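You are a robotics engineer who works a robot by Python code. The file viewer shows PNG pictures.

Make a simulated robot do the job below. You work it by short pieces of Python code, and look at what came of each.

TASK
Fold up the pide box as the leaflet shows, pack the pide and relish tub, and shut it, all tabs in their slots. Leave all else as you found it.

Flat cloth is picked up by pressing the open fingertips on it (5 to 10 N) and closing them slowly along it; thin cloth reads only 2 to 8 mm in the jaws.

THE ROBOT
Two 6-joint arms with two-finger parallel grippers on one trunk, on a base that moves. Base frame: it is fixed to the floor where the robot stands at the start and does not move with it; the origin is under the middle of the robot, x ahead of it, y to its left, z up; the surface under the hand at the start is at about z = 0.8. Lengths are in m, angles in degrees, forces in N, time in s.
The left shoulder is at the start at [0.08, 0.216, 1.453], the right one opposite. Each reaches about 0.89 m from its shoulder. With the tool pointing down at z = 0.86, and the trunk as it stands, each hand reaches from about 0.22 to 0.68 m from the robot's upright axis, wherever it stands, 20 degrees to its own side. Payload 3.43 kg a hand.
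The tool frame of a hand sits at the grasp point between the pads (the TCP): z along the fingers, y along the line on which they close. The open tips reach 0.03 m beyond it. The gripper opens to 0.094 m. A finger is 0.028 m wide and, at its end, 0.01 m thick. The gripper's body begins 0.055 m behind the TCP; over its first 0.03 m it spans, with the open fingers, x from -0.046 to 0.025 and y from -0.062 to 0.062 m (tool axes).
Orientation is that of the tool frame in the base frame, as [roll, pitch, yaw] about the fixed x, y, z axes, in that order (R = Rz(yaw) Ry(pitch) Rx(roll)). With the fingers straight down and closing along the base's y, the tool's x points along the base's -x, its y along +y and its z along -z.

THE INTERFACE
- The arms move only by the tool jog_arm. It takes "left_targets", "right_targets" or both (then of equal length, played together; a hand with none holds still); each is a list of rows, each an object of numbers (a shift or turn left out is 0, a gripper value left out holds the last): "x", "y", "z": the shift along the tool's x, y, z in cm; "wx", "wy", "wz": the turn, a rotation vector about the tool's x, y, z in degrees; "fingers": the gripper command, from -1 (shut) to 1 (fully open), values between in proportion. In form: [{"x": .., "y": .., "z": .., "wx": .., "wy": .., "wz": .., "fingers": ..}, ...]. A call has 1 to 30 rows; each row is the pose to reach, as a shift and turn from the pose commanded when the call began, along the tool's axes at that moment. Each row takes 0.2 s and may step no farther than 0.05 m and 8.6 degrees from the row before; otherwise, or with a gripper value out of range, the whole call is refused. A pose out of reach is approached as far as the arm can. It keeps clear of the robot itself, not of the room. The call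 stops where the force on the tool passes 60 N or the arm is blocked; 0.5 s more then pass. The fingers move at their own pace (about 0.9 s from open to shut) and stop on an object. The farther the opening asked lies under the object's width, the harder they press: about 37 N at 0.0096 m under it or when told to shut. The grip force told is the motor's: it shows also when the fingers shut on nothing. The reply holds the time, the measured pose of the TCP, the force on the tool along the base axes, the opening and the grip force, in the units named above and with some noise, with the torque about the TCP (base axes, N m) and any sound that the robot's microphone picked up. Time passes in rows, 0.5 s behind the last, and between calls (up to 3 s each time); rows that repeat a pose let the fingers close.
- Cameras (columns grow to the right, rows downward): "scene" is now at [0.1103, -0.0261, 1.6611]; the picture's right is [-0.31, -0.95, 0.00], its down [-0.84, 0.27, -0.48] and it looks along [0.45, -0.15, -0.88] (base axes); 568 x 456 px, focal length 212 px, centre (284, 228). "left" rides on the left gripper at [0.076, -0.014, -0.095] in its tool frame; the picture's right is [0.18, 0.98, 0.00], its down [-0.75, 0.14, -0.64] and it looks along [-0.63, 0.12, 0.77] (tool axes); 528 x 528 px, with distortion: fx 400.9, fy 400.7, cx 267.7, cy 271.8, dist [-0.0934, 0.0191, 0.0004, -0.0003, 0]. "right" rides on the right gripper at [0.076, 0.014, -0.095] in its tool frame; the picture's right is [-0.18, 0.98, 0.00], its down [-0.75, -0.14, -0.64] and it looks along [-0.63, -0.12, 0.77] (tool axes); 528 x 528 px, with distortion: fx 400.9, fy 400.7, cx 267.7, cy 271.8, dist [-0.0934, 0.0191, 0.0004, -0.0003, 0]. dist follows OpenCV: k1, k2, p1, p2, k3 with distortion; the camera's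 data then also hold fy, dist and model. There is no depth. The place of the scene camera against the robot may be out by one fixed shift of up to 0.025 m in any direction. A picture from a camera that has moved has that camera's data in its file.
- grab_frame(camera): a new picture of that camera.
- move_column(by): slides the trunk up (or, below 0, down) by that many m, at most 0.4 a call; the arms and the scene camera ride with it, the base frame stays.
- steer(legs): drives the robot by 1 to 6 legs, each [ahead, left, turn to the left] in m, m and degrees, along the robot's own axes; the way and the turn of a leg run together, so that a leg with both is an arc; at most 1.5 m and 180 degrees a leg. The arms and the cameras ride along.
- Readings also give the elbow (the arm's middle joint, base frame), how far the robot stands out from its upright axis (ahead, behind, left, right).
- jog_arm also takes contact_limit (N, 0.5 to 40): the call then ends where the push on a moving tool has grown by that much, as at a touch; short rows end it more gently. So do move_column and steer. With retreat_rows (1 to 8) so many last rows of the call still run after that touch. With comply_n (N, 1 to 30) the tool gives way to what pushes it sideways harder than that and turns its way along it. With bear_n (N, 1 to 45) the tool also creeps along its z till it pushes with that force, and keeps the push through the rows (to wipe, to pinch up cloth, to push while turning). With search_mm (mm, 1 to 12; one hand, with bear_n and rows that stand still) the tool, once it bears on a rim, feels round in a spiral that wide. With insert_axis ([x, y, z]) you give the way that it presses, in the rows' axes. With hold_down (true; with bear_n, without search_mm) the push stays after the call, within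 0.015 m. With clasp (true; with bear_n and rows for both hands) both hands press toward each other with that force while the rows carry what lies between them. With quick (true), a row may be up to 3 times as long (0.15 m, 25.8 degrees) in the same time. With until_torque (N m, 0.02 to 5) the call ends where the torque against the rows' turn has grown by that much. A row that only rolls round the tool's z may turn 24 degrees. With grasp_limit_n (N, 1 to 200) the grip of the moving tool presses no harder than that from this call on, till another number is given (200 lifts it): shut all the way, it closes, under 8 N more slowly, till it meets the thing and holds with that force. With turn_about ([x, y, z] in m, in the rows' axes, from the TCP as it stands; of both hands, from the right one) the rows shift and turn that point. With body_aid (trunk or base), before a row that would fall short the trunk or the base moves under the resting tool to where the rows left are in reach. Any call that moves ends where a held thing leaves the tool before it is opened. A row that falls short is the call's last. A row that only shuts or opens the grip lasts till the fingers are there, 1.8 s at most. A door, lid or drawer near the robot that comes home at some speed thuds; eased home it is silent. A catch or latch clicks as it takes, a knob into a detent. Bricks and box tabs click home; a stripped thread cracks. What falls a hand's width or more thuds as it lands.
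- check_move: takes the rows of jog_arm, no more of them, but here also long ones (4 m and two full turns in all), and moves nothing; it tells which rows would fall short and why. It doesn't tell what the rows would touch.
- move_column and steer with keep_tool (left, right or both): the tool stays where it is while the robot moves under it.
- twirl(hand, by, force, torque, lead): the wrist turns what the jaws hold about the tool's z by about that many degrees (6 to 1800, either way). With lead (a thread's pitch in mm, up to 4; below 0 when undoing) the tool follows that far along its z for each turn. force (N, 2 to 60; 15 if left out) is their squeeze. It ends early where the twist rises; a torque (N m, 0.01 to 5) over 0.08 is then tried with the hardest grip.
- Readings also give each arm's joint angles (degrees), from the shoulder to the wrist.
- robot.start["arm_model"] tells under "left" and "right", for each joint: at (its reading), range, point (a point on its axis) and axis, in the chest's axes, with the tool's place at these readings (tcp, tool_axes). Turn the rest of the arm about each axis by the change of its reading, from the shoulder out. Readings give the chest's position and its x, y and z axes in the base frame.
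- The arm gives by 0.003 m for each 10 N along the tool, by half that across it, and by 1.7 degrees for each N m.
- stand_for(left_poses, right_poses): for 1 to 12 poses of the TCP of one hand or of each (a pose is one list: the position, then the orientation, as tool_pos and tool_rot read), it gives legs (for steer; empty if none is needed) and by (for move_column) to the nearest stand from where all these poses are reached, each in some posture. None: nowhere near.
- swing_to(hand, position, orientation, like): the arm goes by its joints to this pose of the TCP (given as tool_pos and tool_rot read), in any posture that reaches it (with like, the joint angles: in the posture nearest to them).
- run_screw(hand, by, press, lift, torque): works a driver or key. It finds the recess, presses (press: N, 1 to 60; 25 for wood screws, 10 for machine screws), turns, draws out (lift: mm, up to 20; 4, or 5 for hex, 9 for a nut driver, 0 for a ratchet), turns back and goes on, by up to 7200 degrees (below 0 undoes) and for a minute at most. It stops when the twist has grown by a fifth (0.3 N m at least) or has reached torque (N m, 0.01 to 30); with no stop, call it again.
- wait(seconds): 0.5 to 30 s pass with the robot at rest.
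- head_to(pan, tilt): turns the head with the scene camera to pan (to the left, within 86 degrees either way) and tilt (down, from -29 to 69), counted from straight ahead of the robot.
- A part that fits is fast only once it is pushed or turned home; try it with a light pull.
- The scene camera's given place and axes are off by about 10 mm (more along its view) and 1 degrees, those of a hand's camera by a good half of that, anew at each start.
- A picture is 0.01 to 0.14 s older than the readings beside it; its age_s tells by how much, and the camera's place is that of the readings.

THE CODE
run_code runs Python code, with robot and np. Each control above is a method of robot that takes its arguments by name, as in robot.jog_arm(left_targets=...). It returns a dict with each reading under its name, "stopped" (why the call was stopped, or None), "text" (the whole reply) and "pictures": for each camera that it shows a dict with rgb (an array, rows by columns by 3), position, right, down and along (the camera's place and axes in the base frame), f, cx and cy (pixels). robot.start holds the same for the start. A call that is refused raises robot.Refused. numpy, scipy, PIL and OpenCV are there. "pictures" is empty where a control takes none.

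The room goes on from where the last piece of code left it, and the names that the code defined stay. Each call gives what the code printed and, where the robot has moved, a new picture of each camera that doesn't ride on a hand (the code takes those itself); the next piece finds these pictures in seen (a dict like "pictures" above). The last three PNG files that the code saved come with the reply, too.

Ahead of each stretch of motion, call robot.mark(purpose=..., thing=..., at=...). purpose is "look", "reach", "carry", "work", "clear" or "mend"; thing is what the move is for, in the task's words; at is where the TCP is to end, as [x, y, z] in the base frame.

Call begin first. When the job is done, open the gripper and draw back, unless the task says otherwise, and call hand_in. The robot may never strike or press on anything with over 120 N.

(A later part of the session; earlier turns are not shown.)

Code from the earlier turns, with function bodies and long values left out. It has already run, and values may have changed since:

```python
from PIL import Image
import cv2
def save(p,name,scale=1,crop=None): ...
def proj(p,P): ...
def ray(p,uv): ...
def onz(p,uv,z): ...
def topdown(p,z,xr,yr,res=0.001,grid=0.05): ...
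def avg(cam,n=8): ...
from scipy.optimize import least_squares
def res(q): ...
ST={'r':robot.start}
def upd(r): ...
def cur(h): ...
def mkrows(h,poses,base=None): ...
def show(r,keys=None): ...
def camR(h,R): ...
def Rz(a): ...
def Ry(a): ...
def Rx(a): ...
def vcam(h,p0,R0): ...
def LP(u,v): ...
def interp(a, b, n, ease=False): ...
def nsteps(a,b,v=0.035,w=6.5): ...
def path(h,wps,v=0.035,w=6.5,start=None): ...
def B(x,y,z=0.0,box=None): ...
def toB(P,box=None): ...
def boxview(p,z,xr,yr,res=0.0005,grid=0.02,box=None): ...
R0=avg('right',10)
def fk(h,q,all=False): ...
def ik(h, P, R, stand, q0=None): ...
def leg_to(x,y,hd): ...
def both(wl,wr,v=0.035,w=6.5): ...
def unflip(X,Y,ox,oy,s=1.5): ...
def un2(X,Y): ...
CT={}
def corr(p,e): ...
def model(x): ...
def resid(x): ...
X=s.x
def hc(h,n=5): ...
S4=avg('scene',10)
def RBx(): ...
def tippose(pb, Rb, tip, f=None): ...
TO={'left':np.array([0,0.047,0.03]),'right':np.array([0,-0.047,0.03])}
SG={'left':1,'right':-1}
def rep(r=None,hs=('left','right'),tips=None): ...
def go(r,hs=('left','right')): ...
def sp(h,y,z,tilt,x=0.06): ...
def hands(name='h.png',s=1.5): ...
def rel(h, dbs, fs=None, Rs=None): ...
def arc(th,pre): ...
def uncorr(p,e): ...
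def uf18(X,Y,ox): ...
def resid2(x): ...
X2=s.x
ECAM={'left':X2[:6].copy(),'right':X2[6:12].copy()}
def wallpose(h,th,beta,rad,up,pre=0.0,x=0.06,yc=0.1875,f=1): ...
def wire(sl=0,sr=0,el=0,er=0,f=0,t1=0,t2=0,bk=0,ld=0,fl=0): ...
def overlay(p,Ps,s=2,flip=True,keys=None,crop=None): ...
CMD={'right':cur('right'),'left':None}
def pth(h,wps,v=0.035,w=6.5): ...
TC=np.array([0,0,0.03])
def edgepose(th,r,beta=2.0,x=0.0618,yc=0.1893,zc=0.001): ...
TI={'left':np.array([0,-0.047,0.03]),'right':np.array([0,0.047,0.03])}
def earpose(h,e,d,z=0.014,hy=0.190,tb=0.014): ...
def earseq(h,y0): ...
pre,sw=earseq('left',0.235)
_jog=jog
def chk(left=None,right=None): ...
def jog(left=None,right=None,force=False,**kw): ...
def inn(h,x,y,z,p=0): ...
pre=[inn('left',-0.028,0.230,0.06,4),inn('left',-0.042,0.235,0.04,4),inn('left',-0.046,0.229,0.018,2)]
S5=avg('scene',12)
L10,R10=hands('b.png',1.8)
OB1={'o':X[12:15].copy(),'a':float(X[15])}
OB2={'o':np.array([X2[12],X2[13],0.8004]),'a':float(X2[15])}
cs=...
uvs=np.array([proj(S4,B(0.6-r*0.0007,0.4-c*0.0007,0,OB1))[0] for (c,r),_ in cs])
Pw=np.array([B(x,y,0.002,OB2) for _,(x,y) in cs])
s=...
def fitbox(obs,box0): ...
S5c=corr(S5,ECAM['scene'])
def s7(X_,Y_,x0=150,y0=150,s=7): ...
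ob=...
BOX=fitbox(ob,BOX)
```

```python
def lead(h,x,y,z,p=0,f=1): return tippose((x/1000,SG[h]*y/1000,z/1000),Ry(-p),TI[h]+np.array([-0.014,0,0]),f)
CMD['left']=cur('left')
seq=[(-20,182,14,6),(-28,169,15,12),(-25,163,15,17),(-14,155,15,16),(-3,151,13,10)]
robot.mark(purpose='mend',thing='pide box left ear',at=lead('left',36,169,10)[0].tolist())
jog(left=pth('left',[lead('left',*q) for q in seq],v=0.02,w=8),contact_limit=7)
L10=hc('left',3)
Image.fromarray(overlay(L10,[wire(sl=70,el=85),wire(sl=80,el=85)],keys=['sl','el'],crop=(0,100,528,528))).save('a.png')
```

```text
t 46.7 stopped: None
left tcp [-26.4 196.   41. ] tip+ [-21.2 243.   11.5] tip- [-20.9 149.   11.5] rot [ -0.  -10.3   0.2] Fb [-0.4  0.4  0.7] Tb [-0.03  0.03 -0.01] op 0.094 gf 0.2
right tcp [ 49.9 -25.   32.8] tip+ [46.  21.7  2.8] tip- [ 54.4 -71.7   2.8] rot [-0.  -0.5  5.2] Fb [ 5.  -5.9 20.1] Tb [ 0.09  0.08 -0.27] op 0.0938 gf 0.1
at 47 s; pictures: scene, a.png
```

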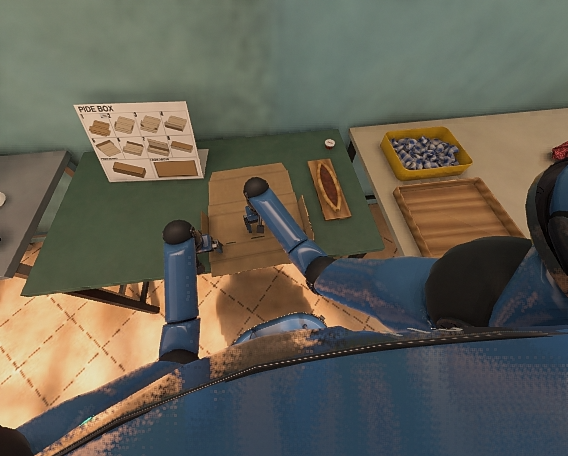

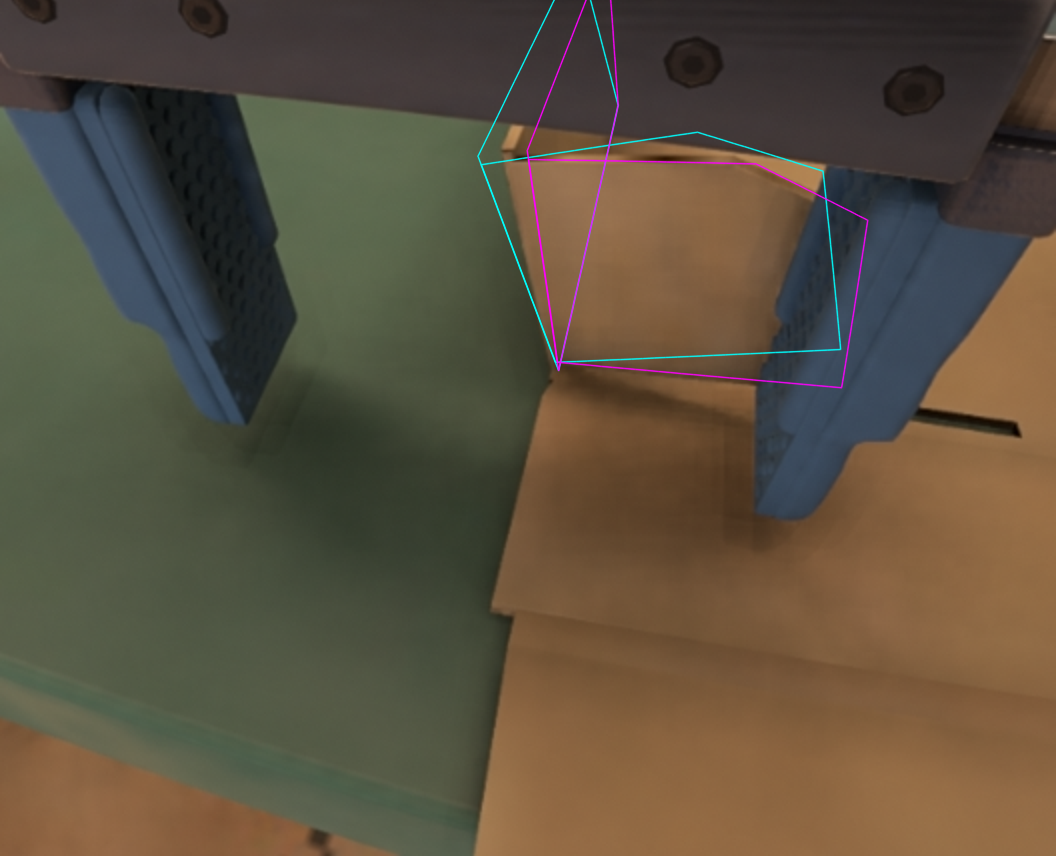

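```python
robot.mark(purpose='work',thing='pide box left ear',at=lead('left',37,171,10)[0].tolist())
seq=[(8,152,12,6),(19,155,11,3),(28,160,10,0),(34,166,10,0),(38,172,10,0)]
jog(left=[lead('left',*q) for q in seq],contact_limit=7)
L10=hc('left',3)
Image.fromarray(overlay(L10,[wire(sl=60,el=135),wire(sl=70,el=135)],keys=['sl','el'],crop=(0,100,528,528))).save('a.png')
```

```text
t 49.3 stopped: None
left tcp [ 24.1 217.2  41.7] tip+ [ 24.1 264.3  11.8] tip- [ 24.2 170.3  11.6] rot [0.1 0.  0.1] Fb [-0.5 -1.1 -0.7] Tb [-0.02  0.02 -0.01] op 0.094 gf 0.0
right tcp [ 49.9 -25.   32.8] tip+ [46.  21.7  2.8] tip- [ 54.4 -71.7   2.8] rot [-0.  -0.5  5.2] Fb [ 4.6 -5.8 20.4] Tb [ 0.11  0.08 -0.27] op 0.0938 gf 0.0
at 49 s; pictures: scene, a.png
```

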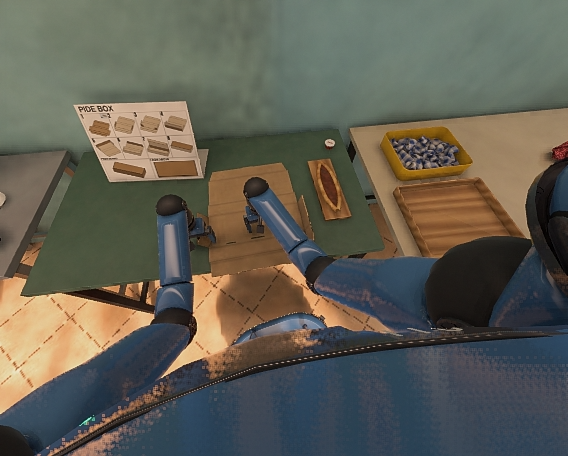

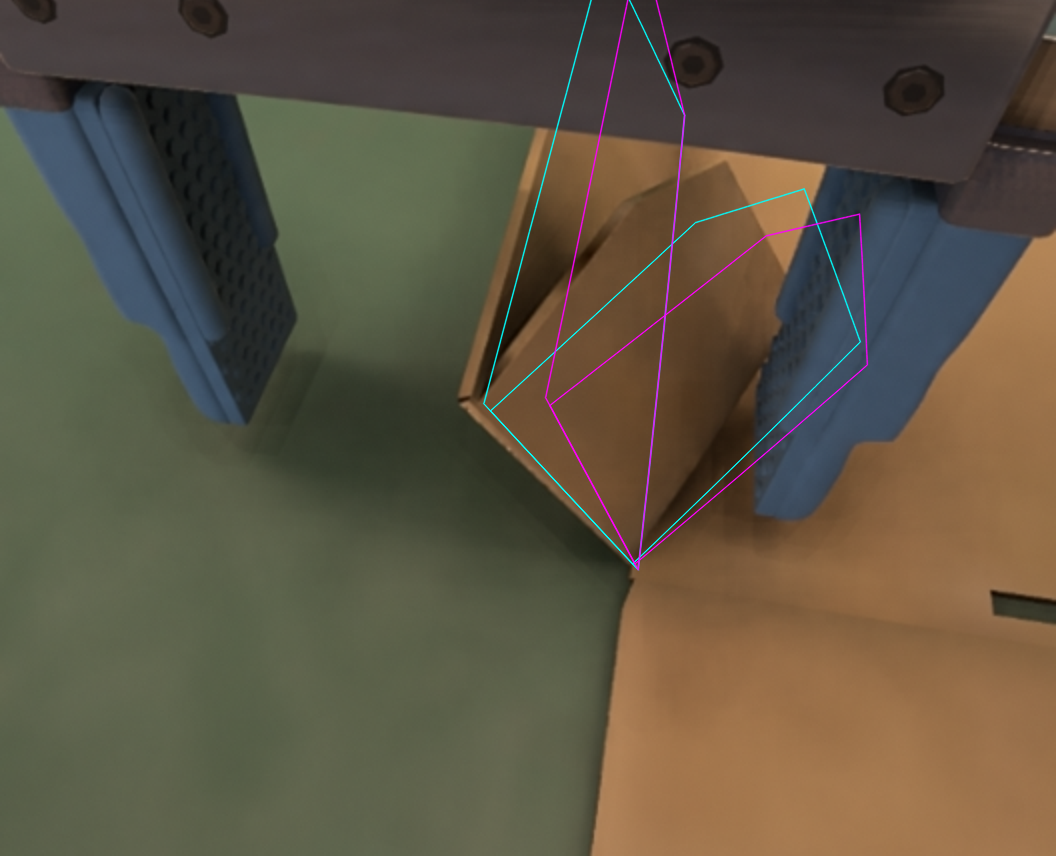

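```python
def holdpose(x,y,z,back,roll): return tippose((x/1000,y/1000,z/1000),Rx(roll)*Ry(back),TI['left']+np.array([-0.014,0,0]),1)
wps=[lead('left',26,150,10),lead('left',13,128,10),lead('left',12,113,11),holdpose(45,106,12,7,2),holdpose(80,99,10,15,4),holdpose(91,96.5,5,18,5)]
robot.mark(purpose='reach',thing='pide box base, to hold it',at=wps[-1][0].tolist())
jog(left=pth('left',wps,v=0.028,w=7))
L11=hc('left',3)
Image.fromarray(overlay(L11,[wire(sl=90,el=80)],keys=['sl','el','base'],crop=(0,100,528,528))).save('a.png')
S6=corr(avg('scene',6),ECAM['scene']);save(S6,'b.png',7,(150,150,340,290))
```

```text
t 51.2 stopped: None
left tcp [ 87.1 141.8  43.1] tip+ [ 77.3 191.   18.8] tip- [78.2 97.3 10.7] rot [ 5.2 18.1  2.2] Fb [-2.8  5.5  1.1] Tb [-0.05 -0.06  0.09] op 0.094 gf 0.5
right tcp [ 49.7 -22.   32.3] tip+ [45.7 24.7  2.3] tip- [ 54.2 -68.8   2.3] rot [-0.  -0.4  5.2] Fb [ 4.8 -4.7 19.4] Tb [ 0.1   0.09 -0.24] op 0.0939 gf 0.0
at 51 s; pictures: scene, a.png, b.png
```

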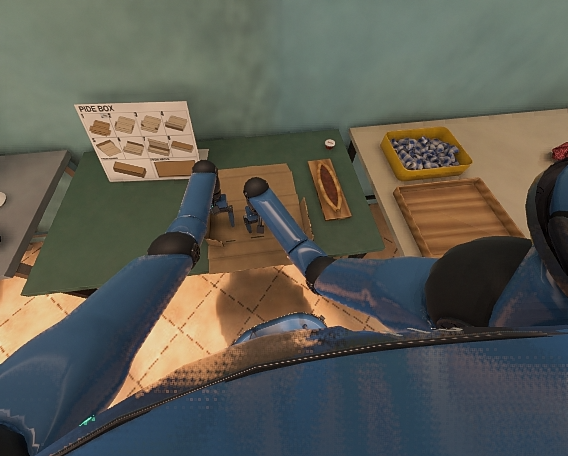

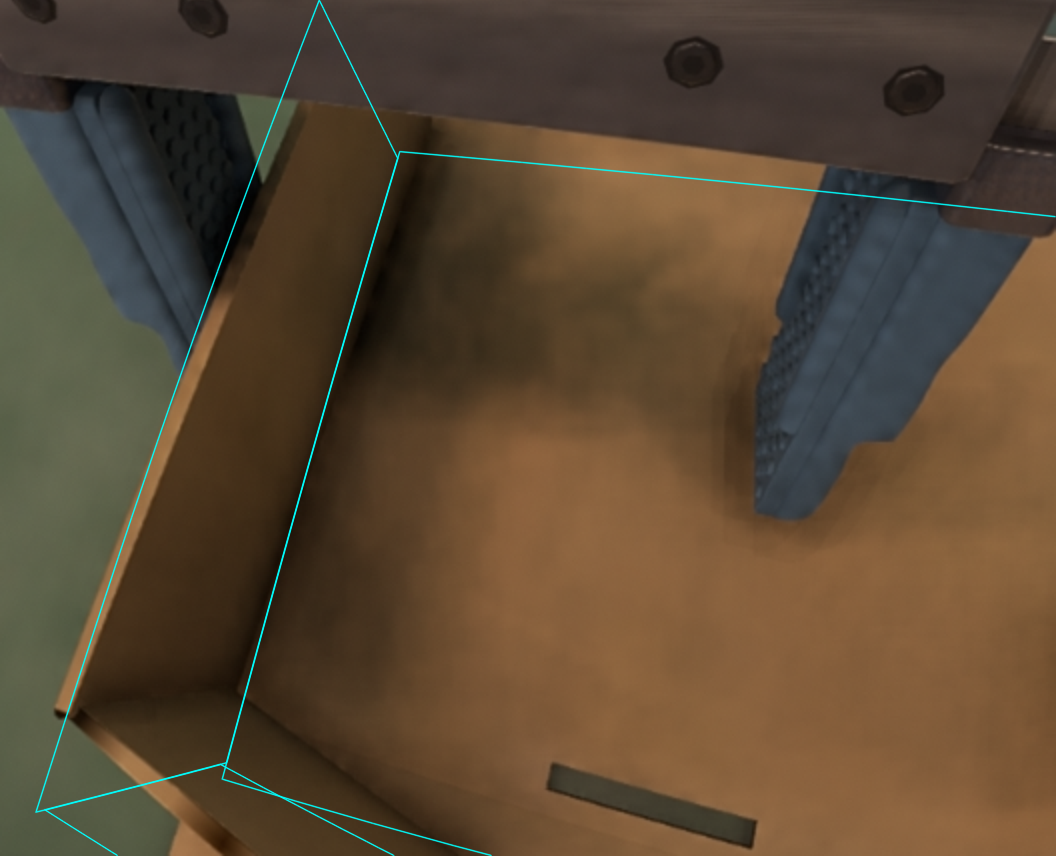

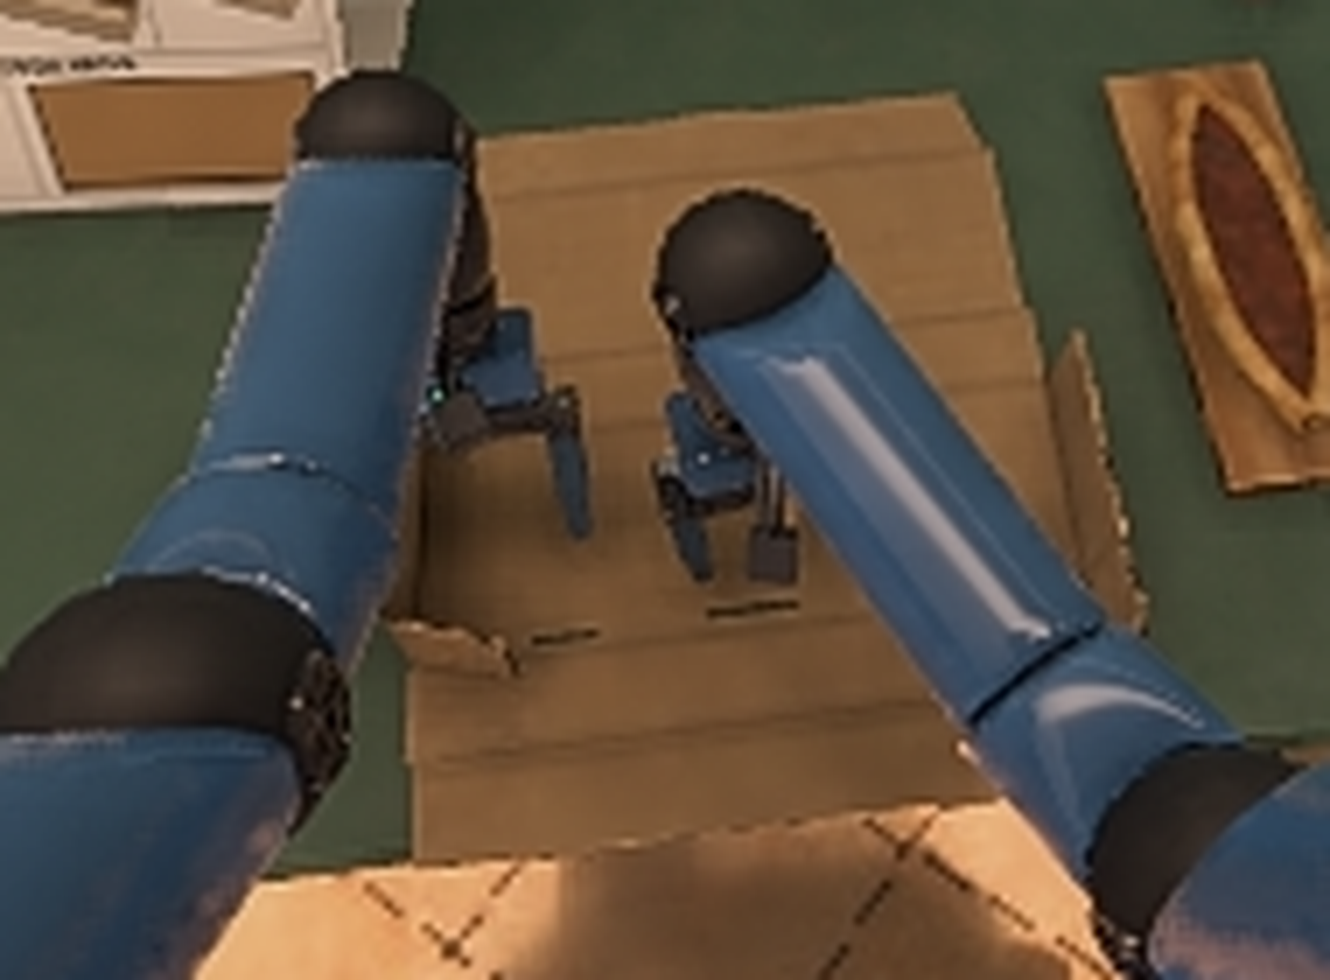

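```python
def ov(X_,Y_,y0=100,x0=0,s=2): return [527-(x0+(X_+.5)/s-.5),527-(y0+(Y_+.5)/s-.5)]
R11=hc('right',4);S6=corr(avg('scene',12),ECAM['scene'])
ob=[(L11,ov(547,789),(0.0043,0.122,0.002),1),(L11,ov(753,848),(0.0043,0.0855,0.002),1),
    (S6,s7(955,93),(0.3841,-0.1648,0.002),0.5),(S6,s7(416,859),(-0.115,0.181,0.002),0.5),(S6,s7(753,609),(0.0105,0,0.002),0.5)]
BOX=fitbox(ob,BOX)
rep()
Image.fromarray(boxview(S6,0.001,(-0.16,0.2),(-0.4,0.35),res=0.0005,grid=0.02)).save('c.png')
Image.fromarray(np.hstack([overlay(L11,[wire(sl=92,el=70)],keys=['sl','el','f','base'],crop=(0,100,528,528)),overlay(R11,[wire()],crop=(0,100,528,528))])).save('a.png')
# table edge from the first right-hand picture and the left one
TE=np.vstack([onz(corr(R0,ECAM['right']),[un2(318,213),un2(10,388)],0.7985),onz(L10,[[0,0]],0.7985)[:0]])
print(toB(TE)*1000)
```

```text
[ 0.53   -0.2344 12.511 ] [-0.4  0.6 -0.  -0.1  0.   0.2 -0.6  3.  -0.2 -0.1]
left tcp [ 77.1 142.5  43.1] tip+ [ 64.2 191.   18.8] tip- [70.9 97.6 10.7] rot [ 5.2 18.1  5.7] Fb [-3.1  5.3  1.1] Tb [-0.04 -0.06  0.09] op 0.094 gf 0.5
right tcp [ 49.8 -23.3  32.3] tip+ [42.9 23.2  2.3] tip- [ 57.1 -69.7   2.3] rot [-0.  -0.4  8.7] Fb [ 5.1 -4.4 19.4] Tb [ 0.09  0.09 -0.24] op 0.0939 gf 0.0
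[[-103.4971 -169.0615   -1.9   ]
 [ -98.7911 -310.2642   -1.9   ]]
at 51 s; pictures: c.png
```

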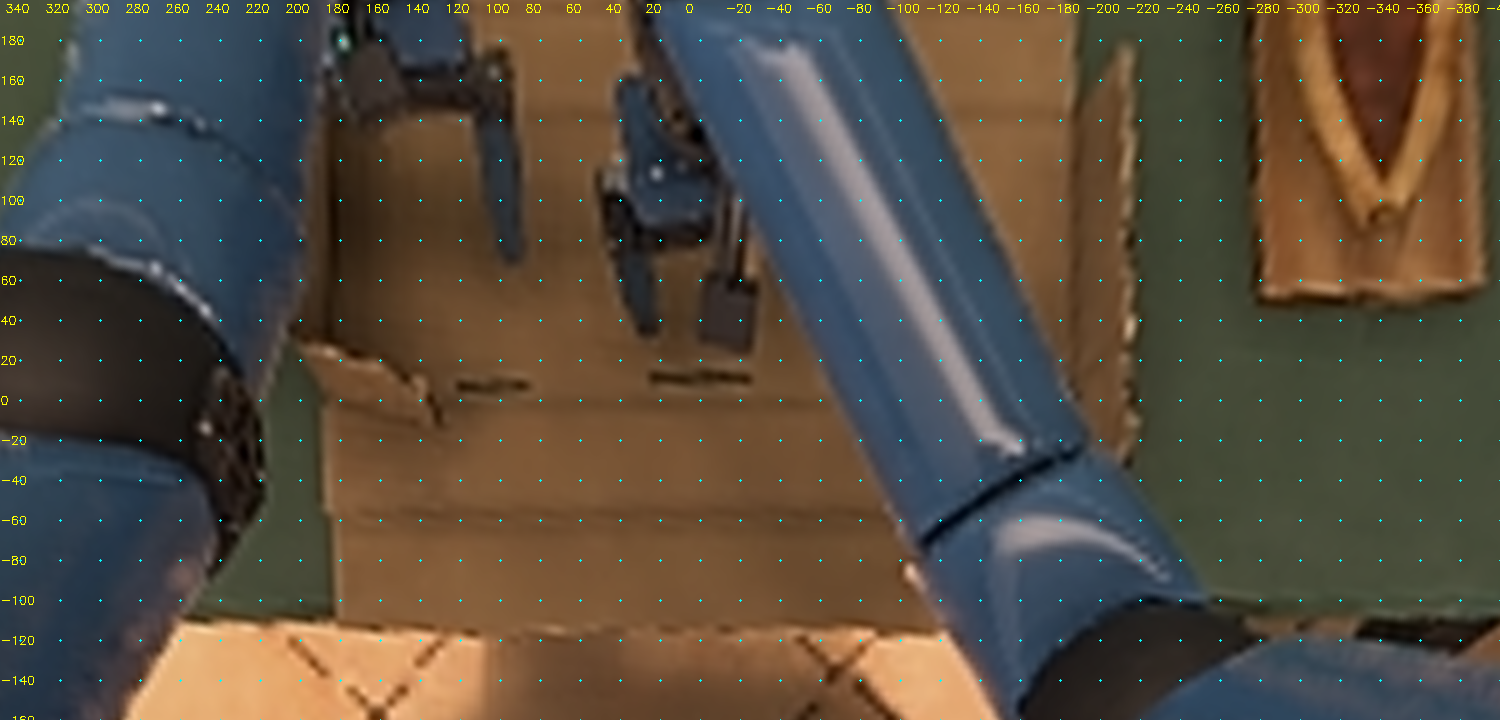

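```python
CMD['left']=cur('left')
jog(left=[holdpose(86,101,7,18,5),holdpose(92,100,6,18,5),holdpose(92,98,3.5,18,5)])
robot.mark(purpose='work',thing='pide box base, held down',at=holdpose(92,98,2.5,18,3)[0].tolist())
ax=CMD['left'][1].inv().apply([0,0,-1]).tolist()
try:
    jog(left=[CMD['left']]*5,bear_n=30,hold_down=True,insert_axis=ax)
except robot.Refused as e: print('refused',e)
L11=hc('left',3)
Image.fromarray(overlay(L11,[wire(sl=90,el=70)],keys=['sl','el','base'],crop=(0,100,528,528))).save('a.png')
```

```text
t 52.1 stopped: None
left tcp [ 88.9 142.2  39.8] tip+ [ 79.8 191.7  15.8] tip- [79.6 98.1  6.9] rot [ 5.7 17.7  1.6] Fb [-2.1  6.4  3.2] Tb [ 0.08 -0.02  0.12] op 0.094 gf 0.4
right tcp [ 49.8 -23.3  32.3] tip+ [43.  23.1  2.3] tip- [ 57.1 -69.6   2.3] rot [-0.  -0.5  8.7] Fb [ 5.  -4.5 20.7] Tb [ 0.09  0.14 -0.21] op 0.0938 gf 0.0
t 53.3 stopped: None
left tcp [ 89.3 142.7  37.8] tip+ [ 80.8 190.9  12.3] tip- [79.2 98.5  6.3] rot [ 3.9 18.   0.2] Fb [-10.7  12.4  32. ] Tb [-1.02  0.26 -0.37] op 0.0926 gf 0.0
right tcp [ 49.4 -23.3  32.4] tip+ [42.7 23.1  2.3] tip- [ 57.1 -69.7   2.5] rot [-0.1 -1.   8.8] Fb [10.4 -3.5 19.5] Tb [ 0.09 -0.05 -0.24] op 0.0939 gf 0.0
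at 53 s; pictures: scene, a.png
```

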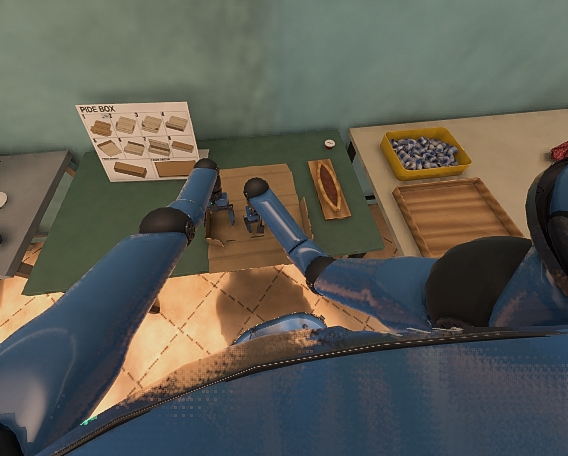

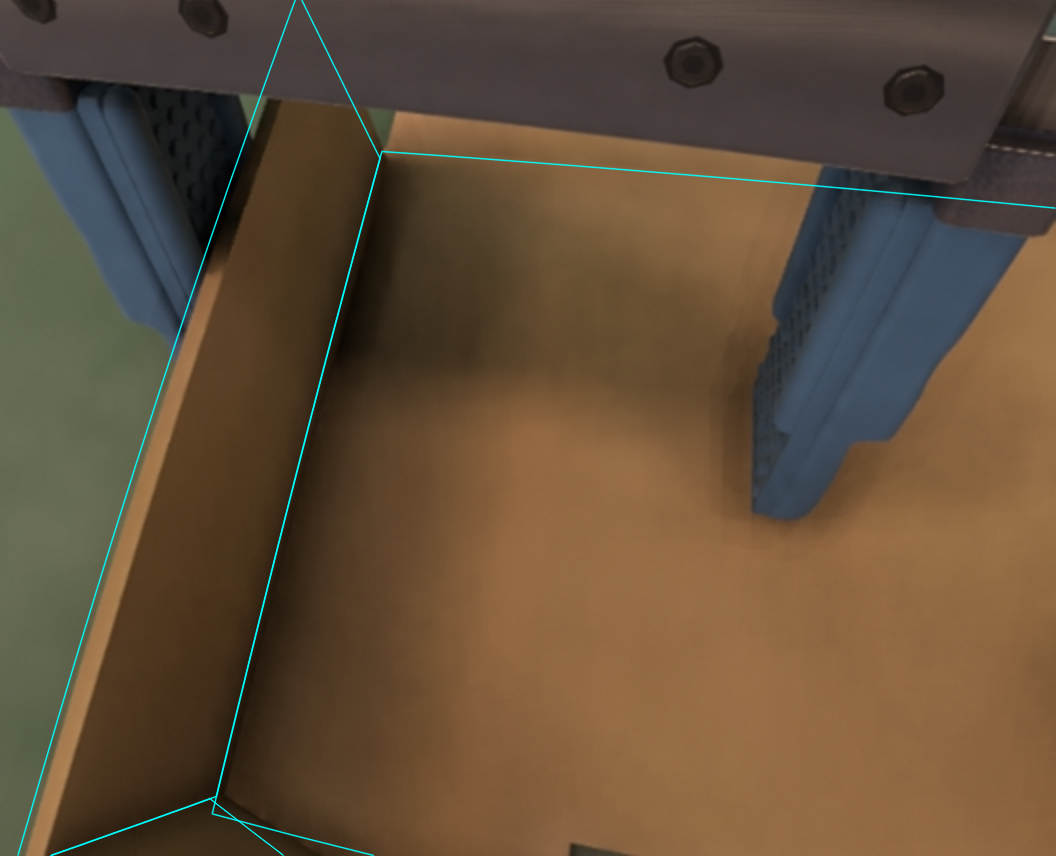

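```python
def shifted(h,d,Rb=None,about=None,f=None,base=None):
    p,R=(base or CMD[h])[:2];Rn=R if Rb is None else RBx()*Rb*RBx().inv()*R
    if about is not None: p=p+R.apply(about)-Rn.apply(about)
    return (p+RBx().apply(np.array(d)/1000),Rn,f)
q=shifted('left',(-5,4,0),Rx(-1.2),TI['left'])
jog(left=[q]*3,bear_n=30,hold_down=True,insert_axis=q[1].inv().apply([0,0,-1]).tolist())
def rodpose(h,x,y,z,p,roll,yaw=0,f=1,tip=None): return tippose((x/1000,SG[h]*y/1000,z/1000),Rz(SG[h]*yaw)*Rx(-SG[h]*roll)*Ry(-p),tip,f)
m=cur('right');up1=(m[0]+[0,0,0.02],m[1],1)
wps=[up1,tippose((0.035,-0.09,0.066),Rz(4)*Ry(-4),TC,1),tippose((0.0,-0.165,0.075),Ry(-8),TC,1)]
robot.mark(purpose='reach',thing='pide box right ear',at=B(-0.05,-0.17,0.045).tolist())
jog(right=pth('right',wps,v=0.035))
R12=hc('right',3);L11=hc('left',3)
Image.fromarray(np.hstack([overlay(L11,[wire(sl=90,el=70)],keys=['sl','el','base'],crop=(0,100,528,528)),overlay(R12,[wire(sr=70),wire(sr=80)],keys=['sr','er','base','f'],crop=(0,100,528,528))])).save('a.png')
```

```text
t 54.3 stopped: None
left tcp [ 88.9 144.5  36. ] tip+ [ 80.6 192.2   9. ] tip- [79.3 99.1  5.7] rot [ 2.1 17.3 -0.2] Fb [-1.4  5.8 27. ] Tb [-1.18 -0.06 -0.13] op 0.0932 gf 0.0
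right tcp [ 49.5 -23.3  32.3] tip+ [42.7 23.1  2.3] tip- [ 57.1 -69.7   2.3] rot [-0.  -0.8  8.8] Fb [ 8.6 -0.7 19. ] Tb [ 0.05  0.06 -0.24] op 0.0939 gf 0.0
t 56.1 stopped: None
left tcp [ 89.1 144.9  35.6] tip+ [ 80.7 192.5   8.2] tip- [79.5 99.   5.7] rot [ 1.6 17.4 -0.2] Fb [-3.8  3.2 30.4] Tb [-1.39  0.   -0.12] op 0.0936 gf 0.1
right tcp [  -8.1 -165.5   99.4] tip+ [  -3.9 -118.7   69.5] tip- [  -3.8 -212.6   69.9] rot [-0.2 -8.2  0.1] Fb [-0.7  0.2 -0.3] Tb [0.02 0.01 0.01] op 0.0939 gf 0.0
at 56 s; pictures: scene
```

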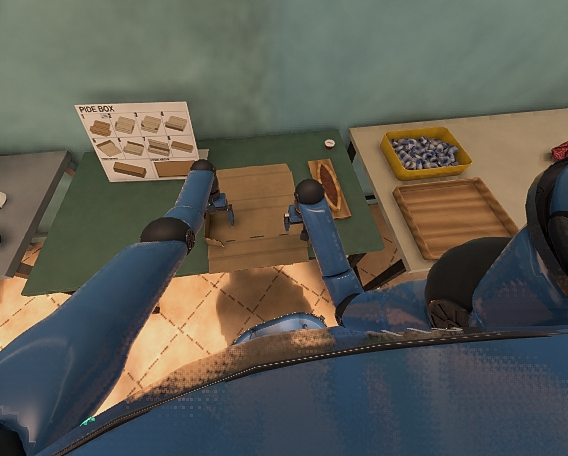

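View /workdir/runs/start0/a.png

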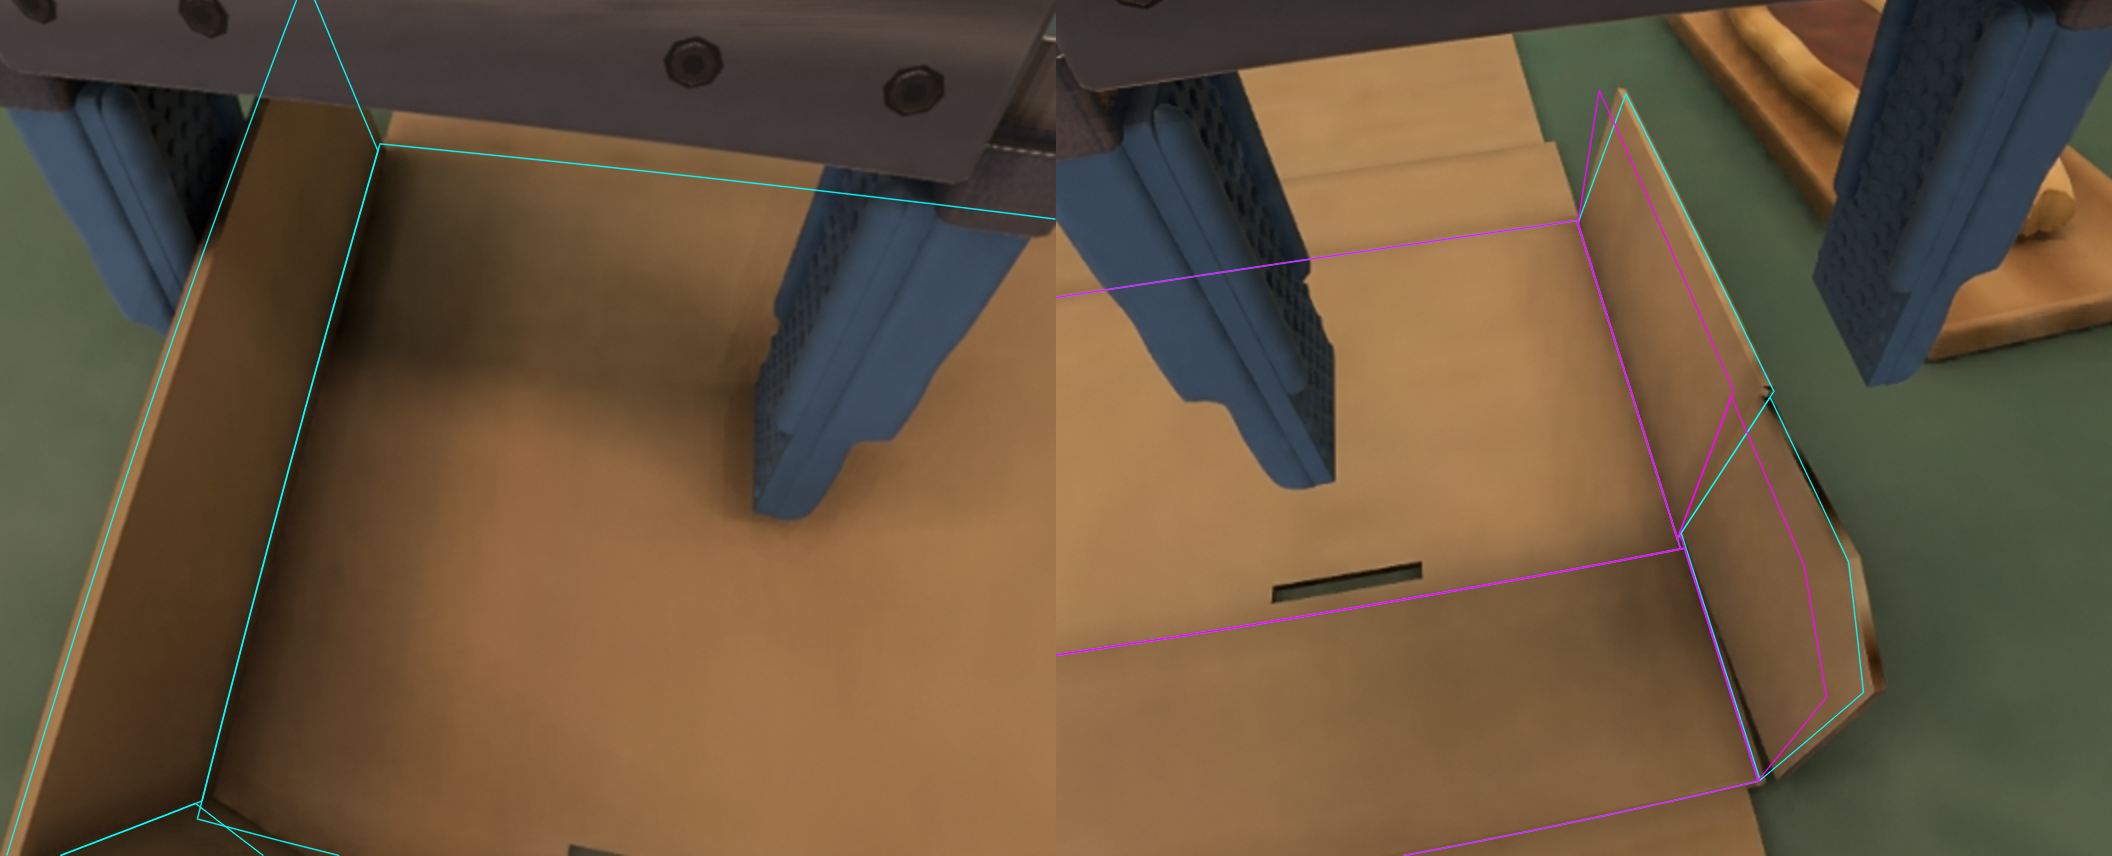

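```python
LO=TO['right']+np.array([-0.014,0,0])
def ro(x,y,z,p,roll): return rodpose('right',x,y,z,p,roll,tip=LO)
jog(right=pth('right',[ro(-30,218,62,8,8),ro(-43,215,40,9,17),ro(-46,203,15,10,25),ro(-46,197,14,10,25)],v=0.03,w=7))
robot.mark(purpose='work',thing='pide box right ear',at=ro(38,160,10,0,0)[0].tolist())
seq=[(-45,184,14,10,25),(-41,172,14,11,24),(-32,160,14,12,21),(-21,151,14,12,17),(-8,145,14,12,12)]
jog(right=[ro(*q) for q in seq],contact_limit=4.5)
R12=hc('right',3)
Image.fromarray(overlay(R12,[wire(sr=70,er=78),wire(sr=80,er=78)],keys=['sr','er','base','f'],crop=(0,100,528,528))).save('a.png')
```

```text
t 58.5 stopped: None
left tcp [ 89.2 144.9  35.6] tip+ [ 80.8 192.5   8.2] tip- [79.5 98.9  5.8] rot [ 1.5 17.5 -0.3] Fb [-3.7  3.7 30.3] Tb [-1.36 -0.   -0.13] op 0.0936 gf 0.0
right tcp [ -62.  -166.3   56.8] tip+ [ -56.8 -111.2   49.8] tip- [ -56.8 -196.4   10.2] rot [25.3 -9.1 -4.3] Fb [ 0.1 -0.  -0.3] Tb [-0.   -0.02  0.03] op 0.0939 gf 0.1
t 61.9 stopped: None
left tcp [ 89.2 144.9  35.6] tip+ [ 80.8 192.5   8.2] tip- [79.5 98.9  5.8] rot [ 1.5 17.5 -0.3] Fb [-3.3  4.4 29.4] Tb [-1.36 -0.   -0.09] op 0.0936 gf 0.0
right tcp [ -26.7 -105.3   49.7] tip+ [-20.3 -53.3  30.8] tip- [ -20.5 -145.1   11.2] rot [ 12.3 -11.8  -2.7] Fb [-0.7 -0.1 -0.2] Tb [ 0.01  0.01 -0.02] op 0.0939 gf 0.0
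at 62 s; pictures: scene, a.png
```

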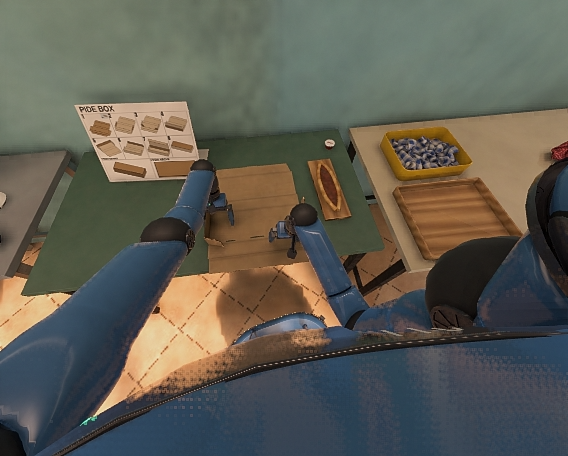

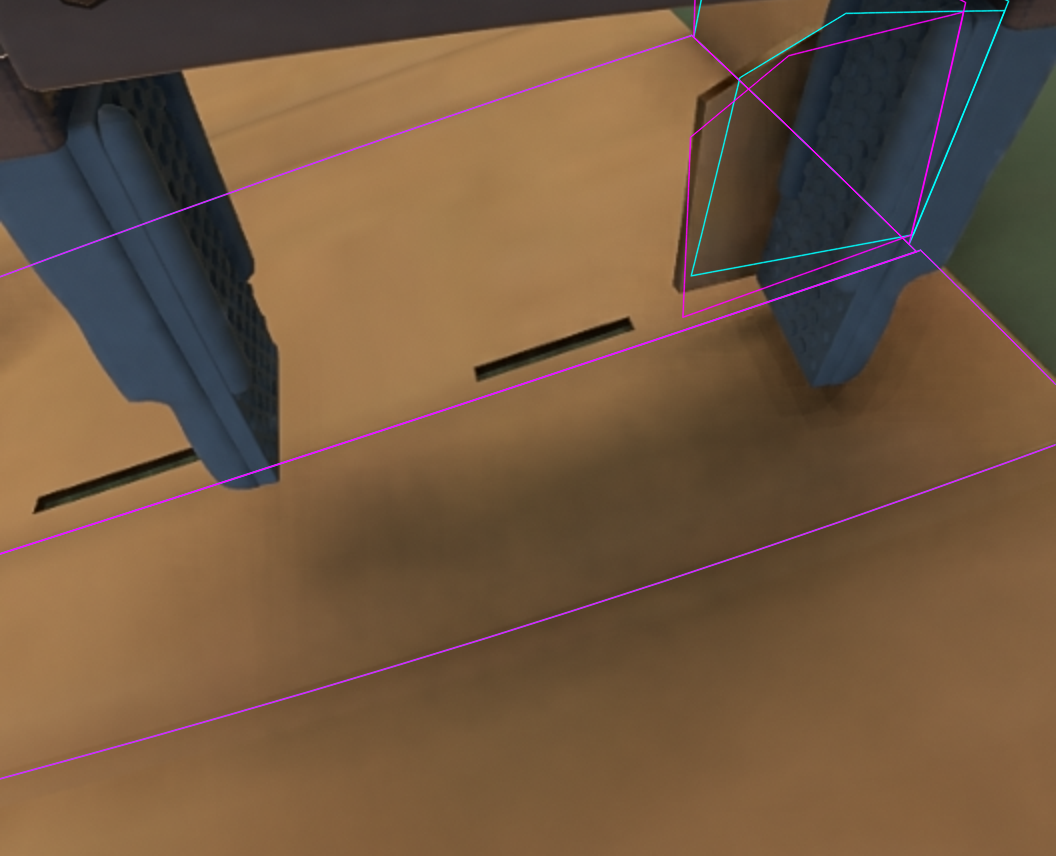

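```python
seq=[(5,140,13,7,7),(19,143,11,3,3),(29,150,10,0,0),(35,157,10,0,0),(39,163,10,0,0)]
jog(right=[ro(*q) for q in seq],contact_limit=4.5)
R12=hc('right',3)
Image.fromarray(overlay(R12,[wire(sr=60,er=140),wire(sr=70,er=140)],keys=['sr','er','base','f'],crop=(0,100,528,528))).save('a.png')
x,y,hd=ST['r']['robot x, y, heading'];STAND=[x,y,hd,ST['r']['chest position'][2]];print(STAND,toB([x,y,0]))
RY=Rz(90)
def fp(x,y,z,p,f,b=0.0,up=0.0):
    # right hand, closing along the box's x; point on the rear finger: b behind its pad, up from its tip (mm)
    w=(f+1)/2*0.094
    return tippose((x/1000,y/1000,z/1000),Ry(-p)*RY,np.array([0,-w/2-b/1000,0.03-up/1000]),f)
q=fp(0,0,0,0,1);print(RBx().inv().apply(q[1].as_matrix().T))
for a in [(-115,25,1,40,-1,10,10),(-115,25,1,32,-1,10,10),(-70,25,80,30,-1,10,5),(0,25,105,15,-1,10,0),(50,25,62,0,1),(10,25,15,0,-0.8),(-30,-80,90,15,0)]:
    q=fp(*a);print(a,ik('right',q[0],q[1],STAND,[0,0,0,100,0,-90,-90]))
```

```text
t 64.8 stopped: None
left tcp [ 89.2 144.9  35.5] tip+ [ 80.8 192.5   8.1] tip- [79.5 98.9  5.7] rot [ 1.5 17.5 -0.3] Fb [-3.4  3.8 31. ] Tb [-1.36  0.01 -0.15] op 0.0936 gf 0.0
right tcp [  24.  -115.7   40.8] tip+ [ 24.  -68.8  10.8] tip- [  23.7 -162.6   10.8] rot [-0.   0.2 -0.2] Fb [-0.6  1.3 -0.7] Tb [ 0.08 -0.02  0.02] op 0.0938 gf 0.1
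[0.0724, -0.3825, 22.7, 1.3555] [-0.4788 -0.0454 -0.8004]
[[-0. -1.  0.]
 [-1.  0.  0.]
 [-0.  0. -1.]]
(-115, 25, 1, 40, -1, 10, 10) (array([-60., -11.,   0., 103., -38., -79., -16.]), 0.0, array([ 0.06, -0.25, -0.36]), array([ 0.22,  0.03, -0.39]))
(-115, 25, 1, 32, -1, 10, 10) (array([-56., -10.,   0., 106., -29., -82., -24.]), 0.0, array([ 0.07, -0.24, -0.36]), array([ 0.24,  0.03, -0.37]))
(-70, 25, 80, 30, -1, 10, 5) (array([-48.,  -5.,   0., 116., -25., -94., -38.]), 0.0, array([ 0.09, -0.21, -0.36]), array([ 0.29,  0.02, -0.28]))
(0, 25, 105, 15, -1, 10, 0) (array([ -32.,   10.,    0.,  109.,  -11., -108.,  -52.]), 0.0, array([ 0.17, -0.16, -0.35]), array([ 0.41, -0.  , -0.23]))
(50, 25, 62, 0, 1) (array([ -26.,   17.,    0.,   93.,    0., -111.,  -54.]), 0.0, array([ 0.21, -0.15, -0.33]), array([ 0.49, -0.02, -0.26]))
(10, 25, 15, 0, -0.8) (array([ -26.,   16.,    0.,   86.,    0., -102.,  -54.]), 0.0, array([ 0.2 , -0.16, -0.34]), array([ 0.49, -0.02, -0.31]))
(-30, -80, 90, 15, 0) (array([ -23.,   -6.,    0.,  124.,   -8., -106.,  -60.]), 0.0, array([ 0.08, -0.22, -0.36]), array([ 0.35, -0.1 , -0.24]))
at 65 s; pictures: scene, a.png
```

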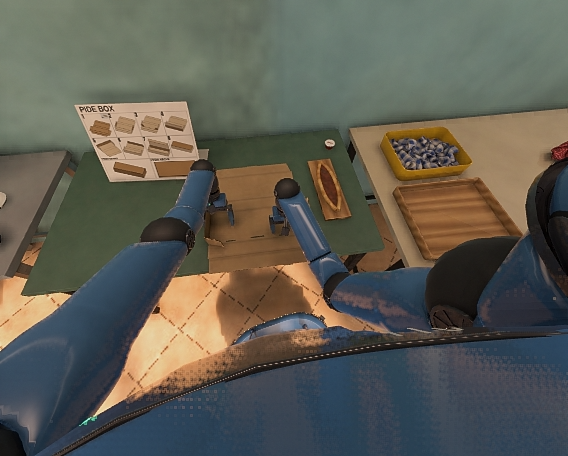

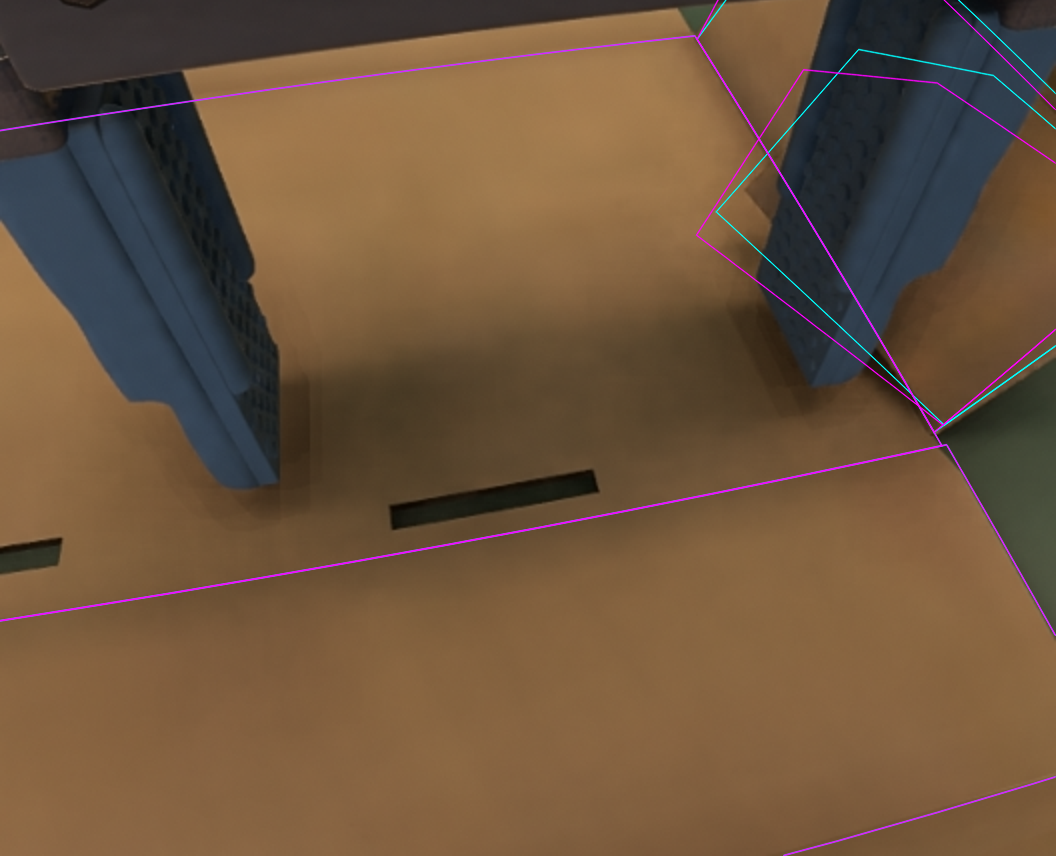

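```python
a=[ro(29,147,10,0,0),ro(15,124,11,0,0),ro(6,104,16,2,0)]
e1=fp(-135,25,6,38,-1,10,10)
def blend(q0,q1,n,lift=0.0,f0=1,f1=-1):
    out=interp((q0[0],q0[1],f0),(q1[0],q1[1],f1),n)
    return [(p+np.array([0,0,lift*np.sin(np.pi*(i+1)/n)]),R,f) for i,(p,R,f) in enumerate(out)]
ps=pth('right',a,v=0.03)+blend(a[-1],e1,13,0.03)
robot.mark(purpose='reach',thing='pide box front wall',at=e1[0].tolist())
jog(right=ps)
R13=hc('right',4)
S7=corr(avg('scene',8),ECAM['scene']);save(S7,'b.png',7,(150,150,340,300))
Image.fromarray(overlay(R13,[wire(sr=70,er=70,sl=90,el=70)],crop=(0,100,528,528))).save('a.png')
# finger profile in the tool frame
ct=corr(CT['right'],ECAM['right'])
ys=np.arange(0.03,0.08,0.0001);zs=np.arange(-0.045,0.035,0.0001)
Zg,Yg=np.meshgrid(zs,ys,indexing='ij');uv=proj(ct,np.stack([np.full(Zg.size,0.0128),Yg.ravel(),Zg.ravel()],1)).reshape(Zg.shape+(2,)).astype(np.float32)
im=np.ascontiguousarray(cv2.remap(R0['rgb'],uv[...,0],uv[...,1],cv2.INTER_CUBIC))
for k in range(0,35,5): cv2.line(im,(170+k*10,0),(170+k*10,800),(0,255,255),1)
for k in range(0,80,10): cv2.line(im,(0,750-k*10),(500,750-k*10),(0,255,255),1)
Image.fromarray(im).save('c.png')
```

```text
t 68.4 stopped: None
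left tcp [ 89.2 144.8  35.6] tip+ [ 80.8 192.4   8.2] tip- [79.6 98.8  5.8] rot [ 1.5 17.5 -0.3] Fb [-2.6  4.3 30. ] Tb [-1.33 -0.01 -0.17] op 0.0936 gf 0.0
right tcp [-155.8   24.5   15.7] tip+ [-137.5   24.2   -8. ] tip- [-137.4   24.2   -7.9] rot [-37.9  -0.1  89. ] Fb [0.4 0.  0.2] Tb [ 0.02  0.03 -0.01] op 0.0001 gf 25.4
at 68 s; pictures: scene, b.png, a.png, c.png
```

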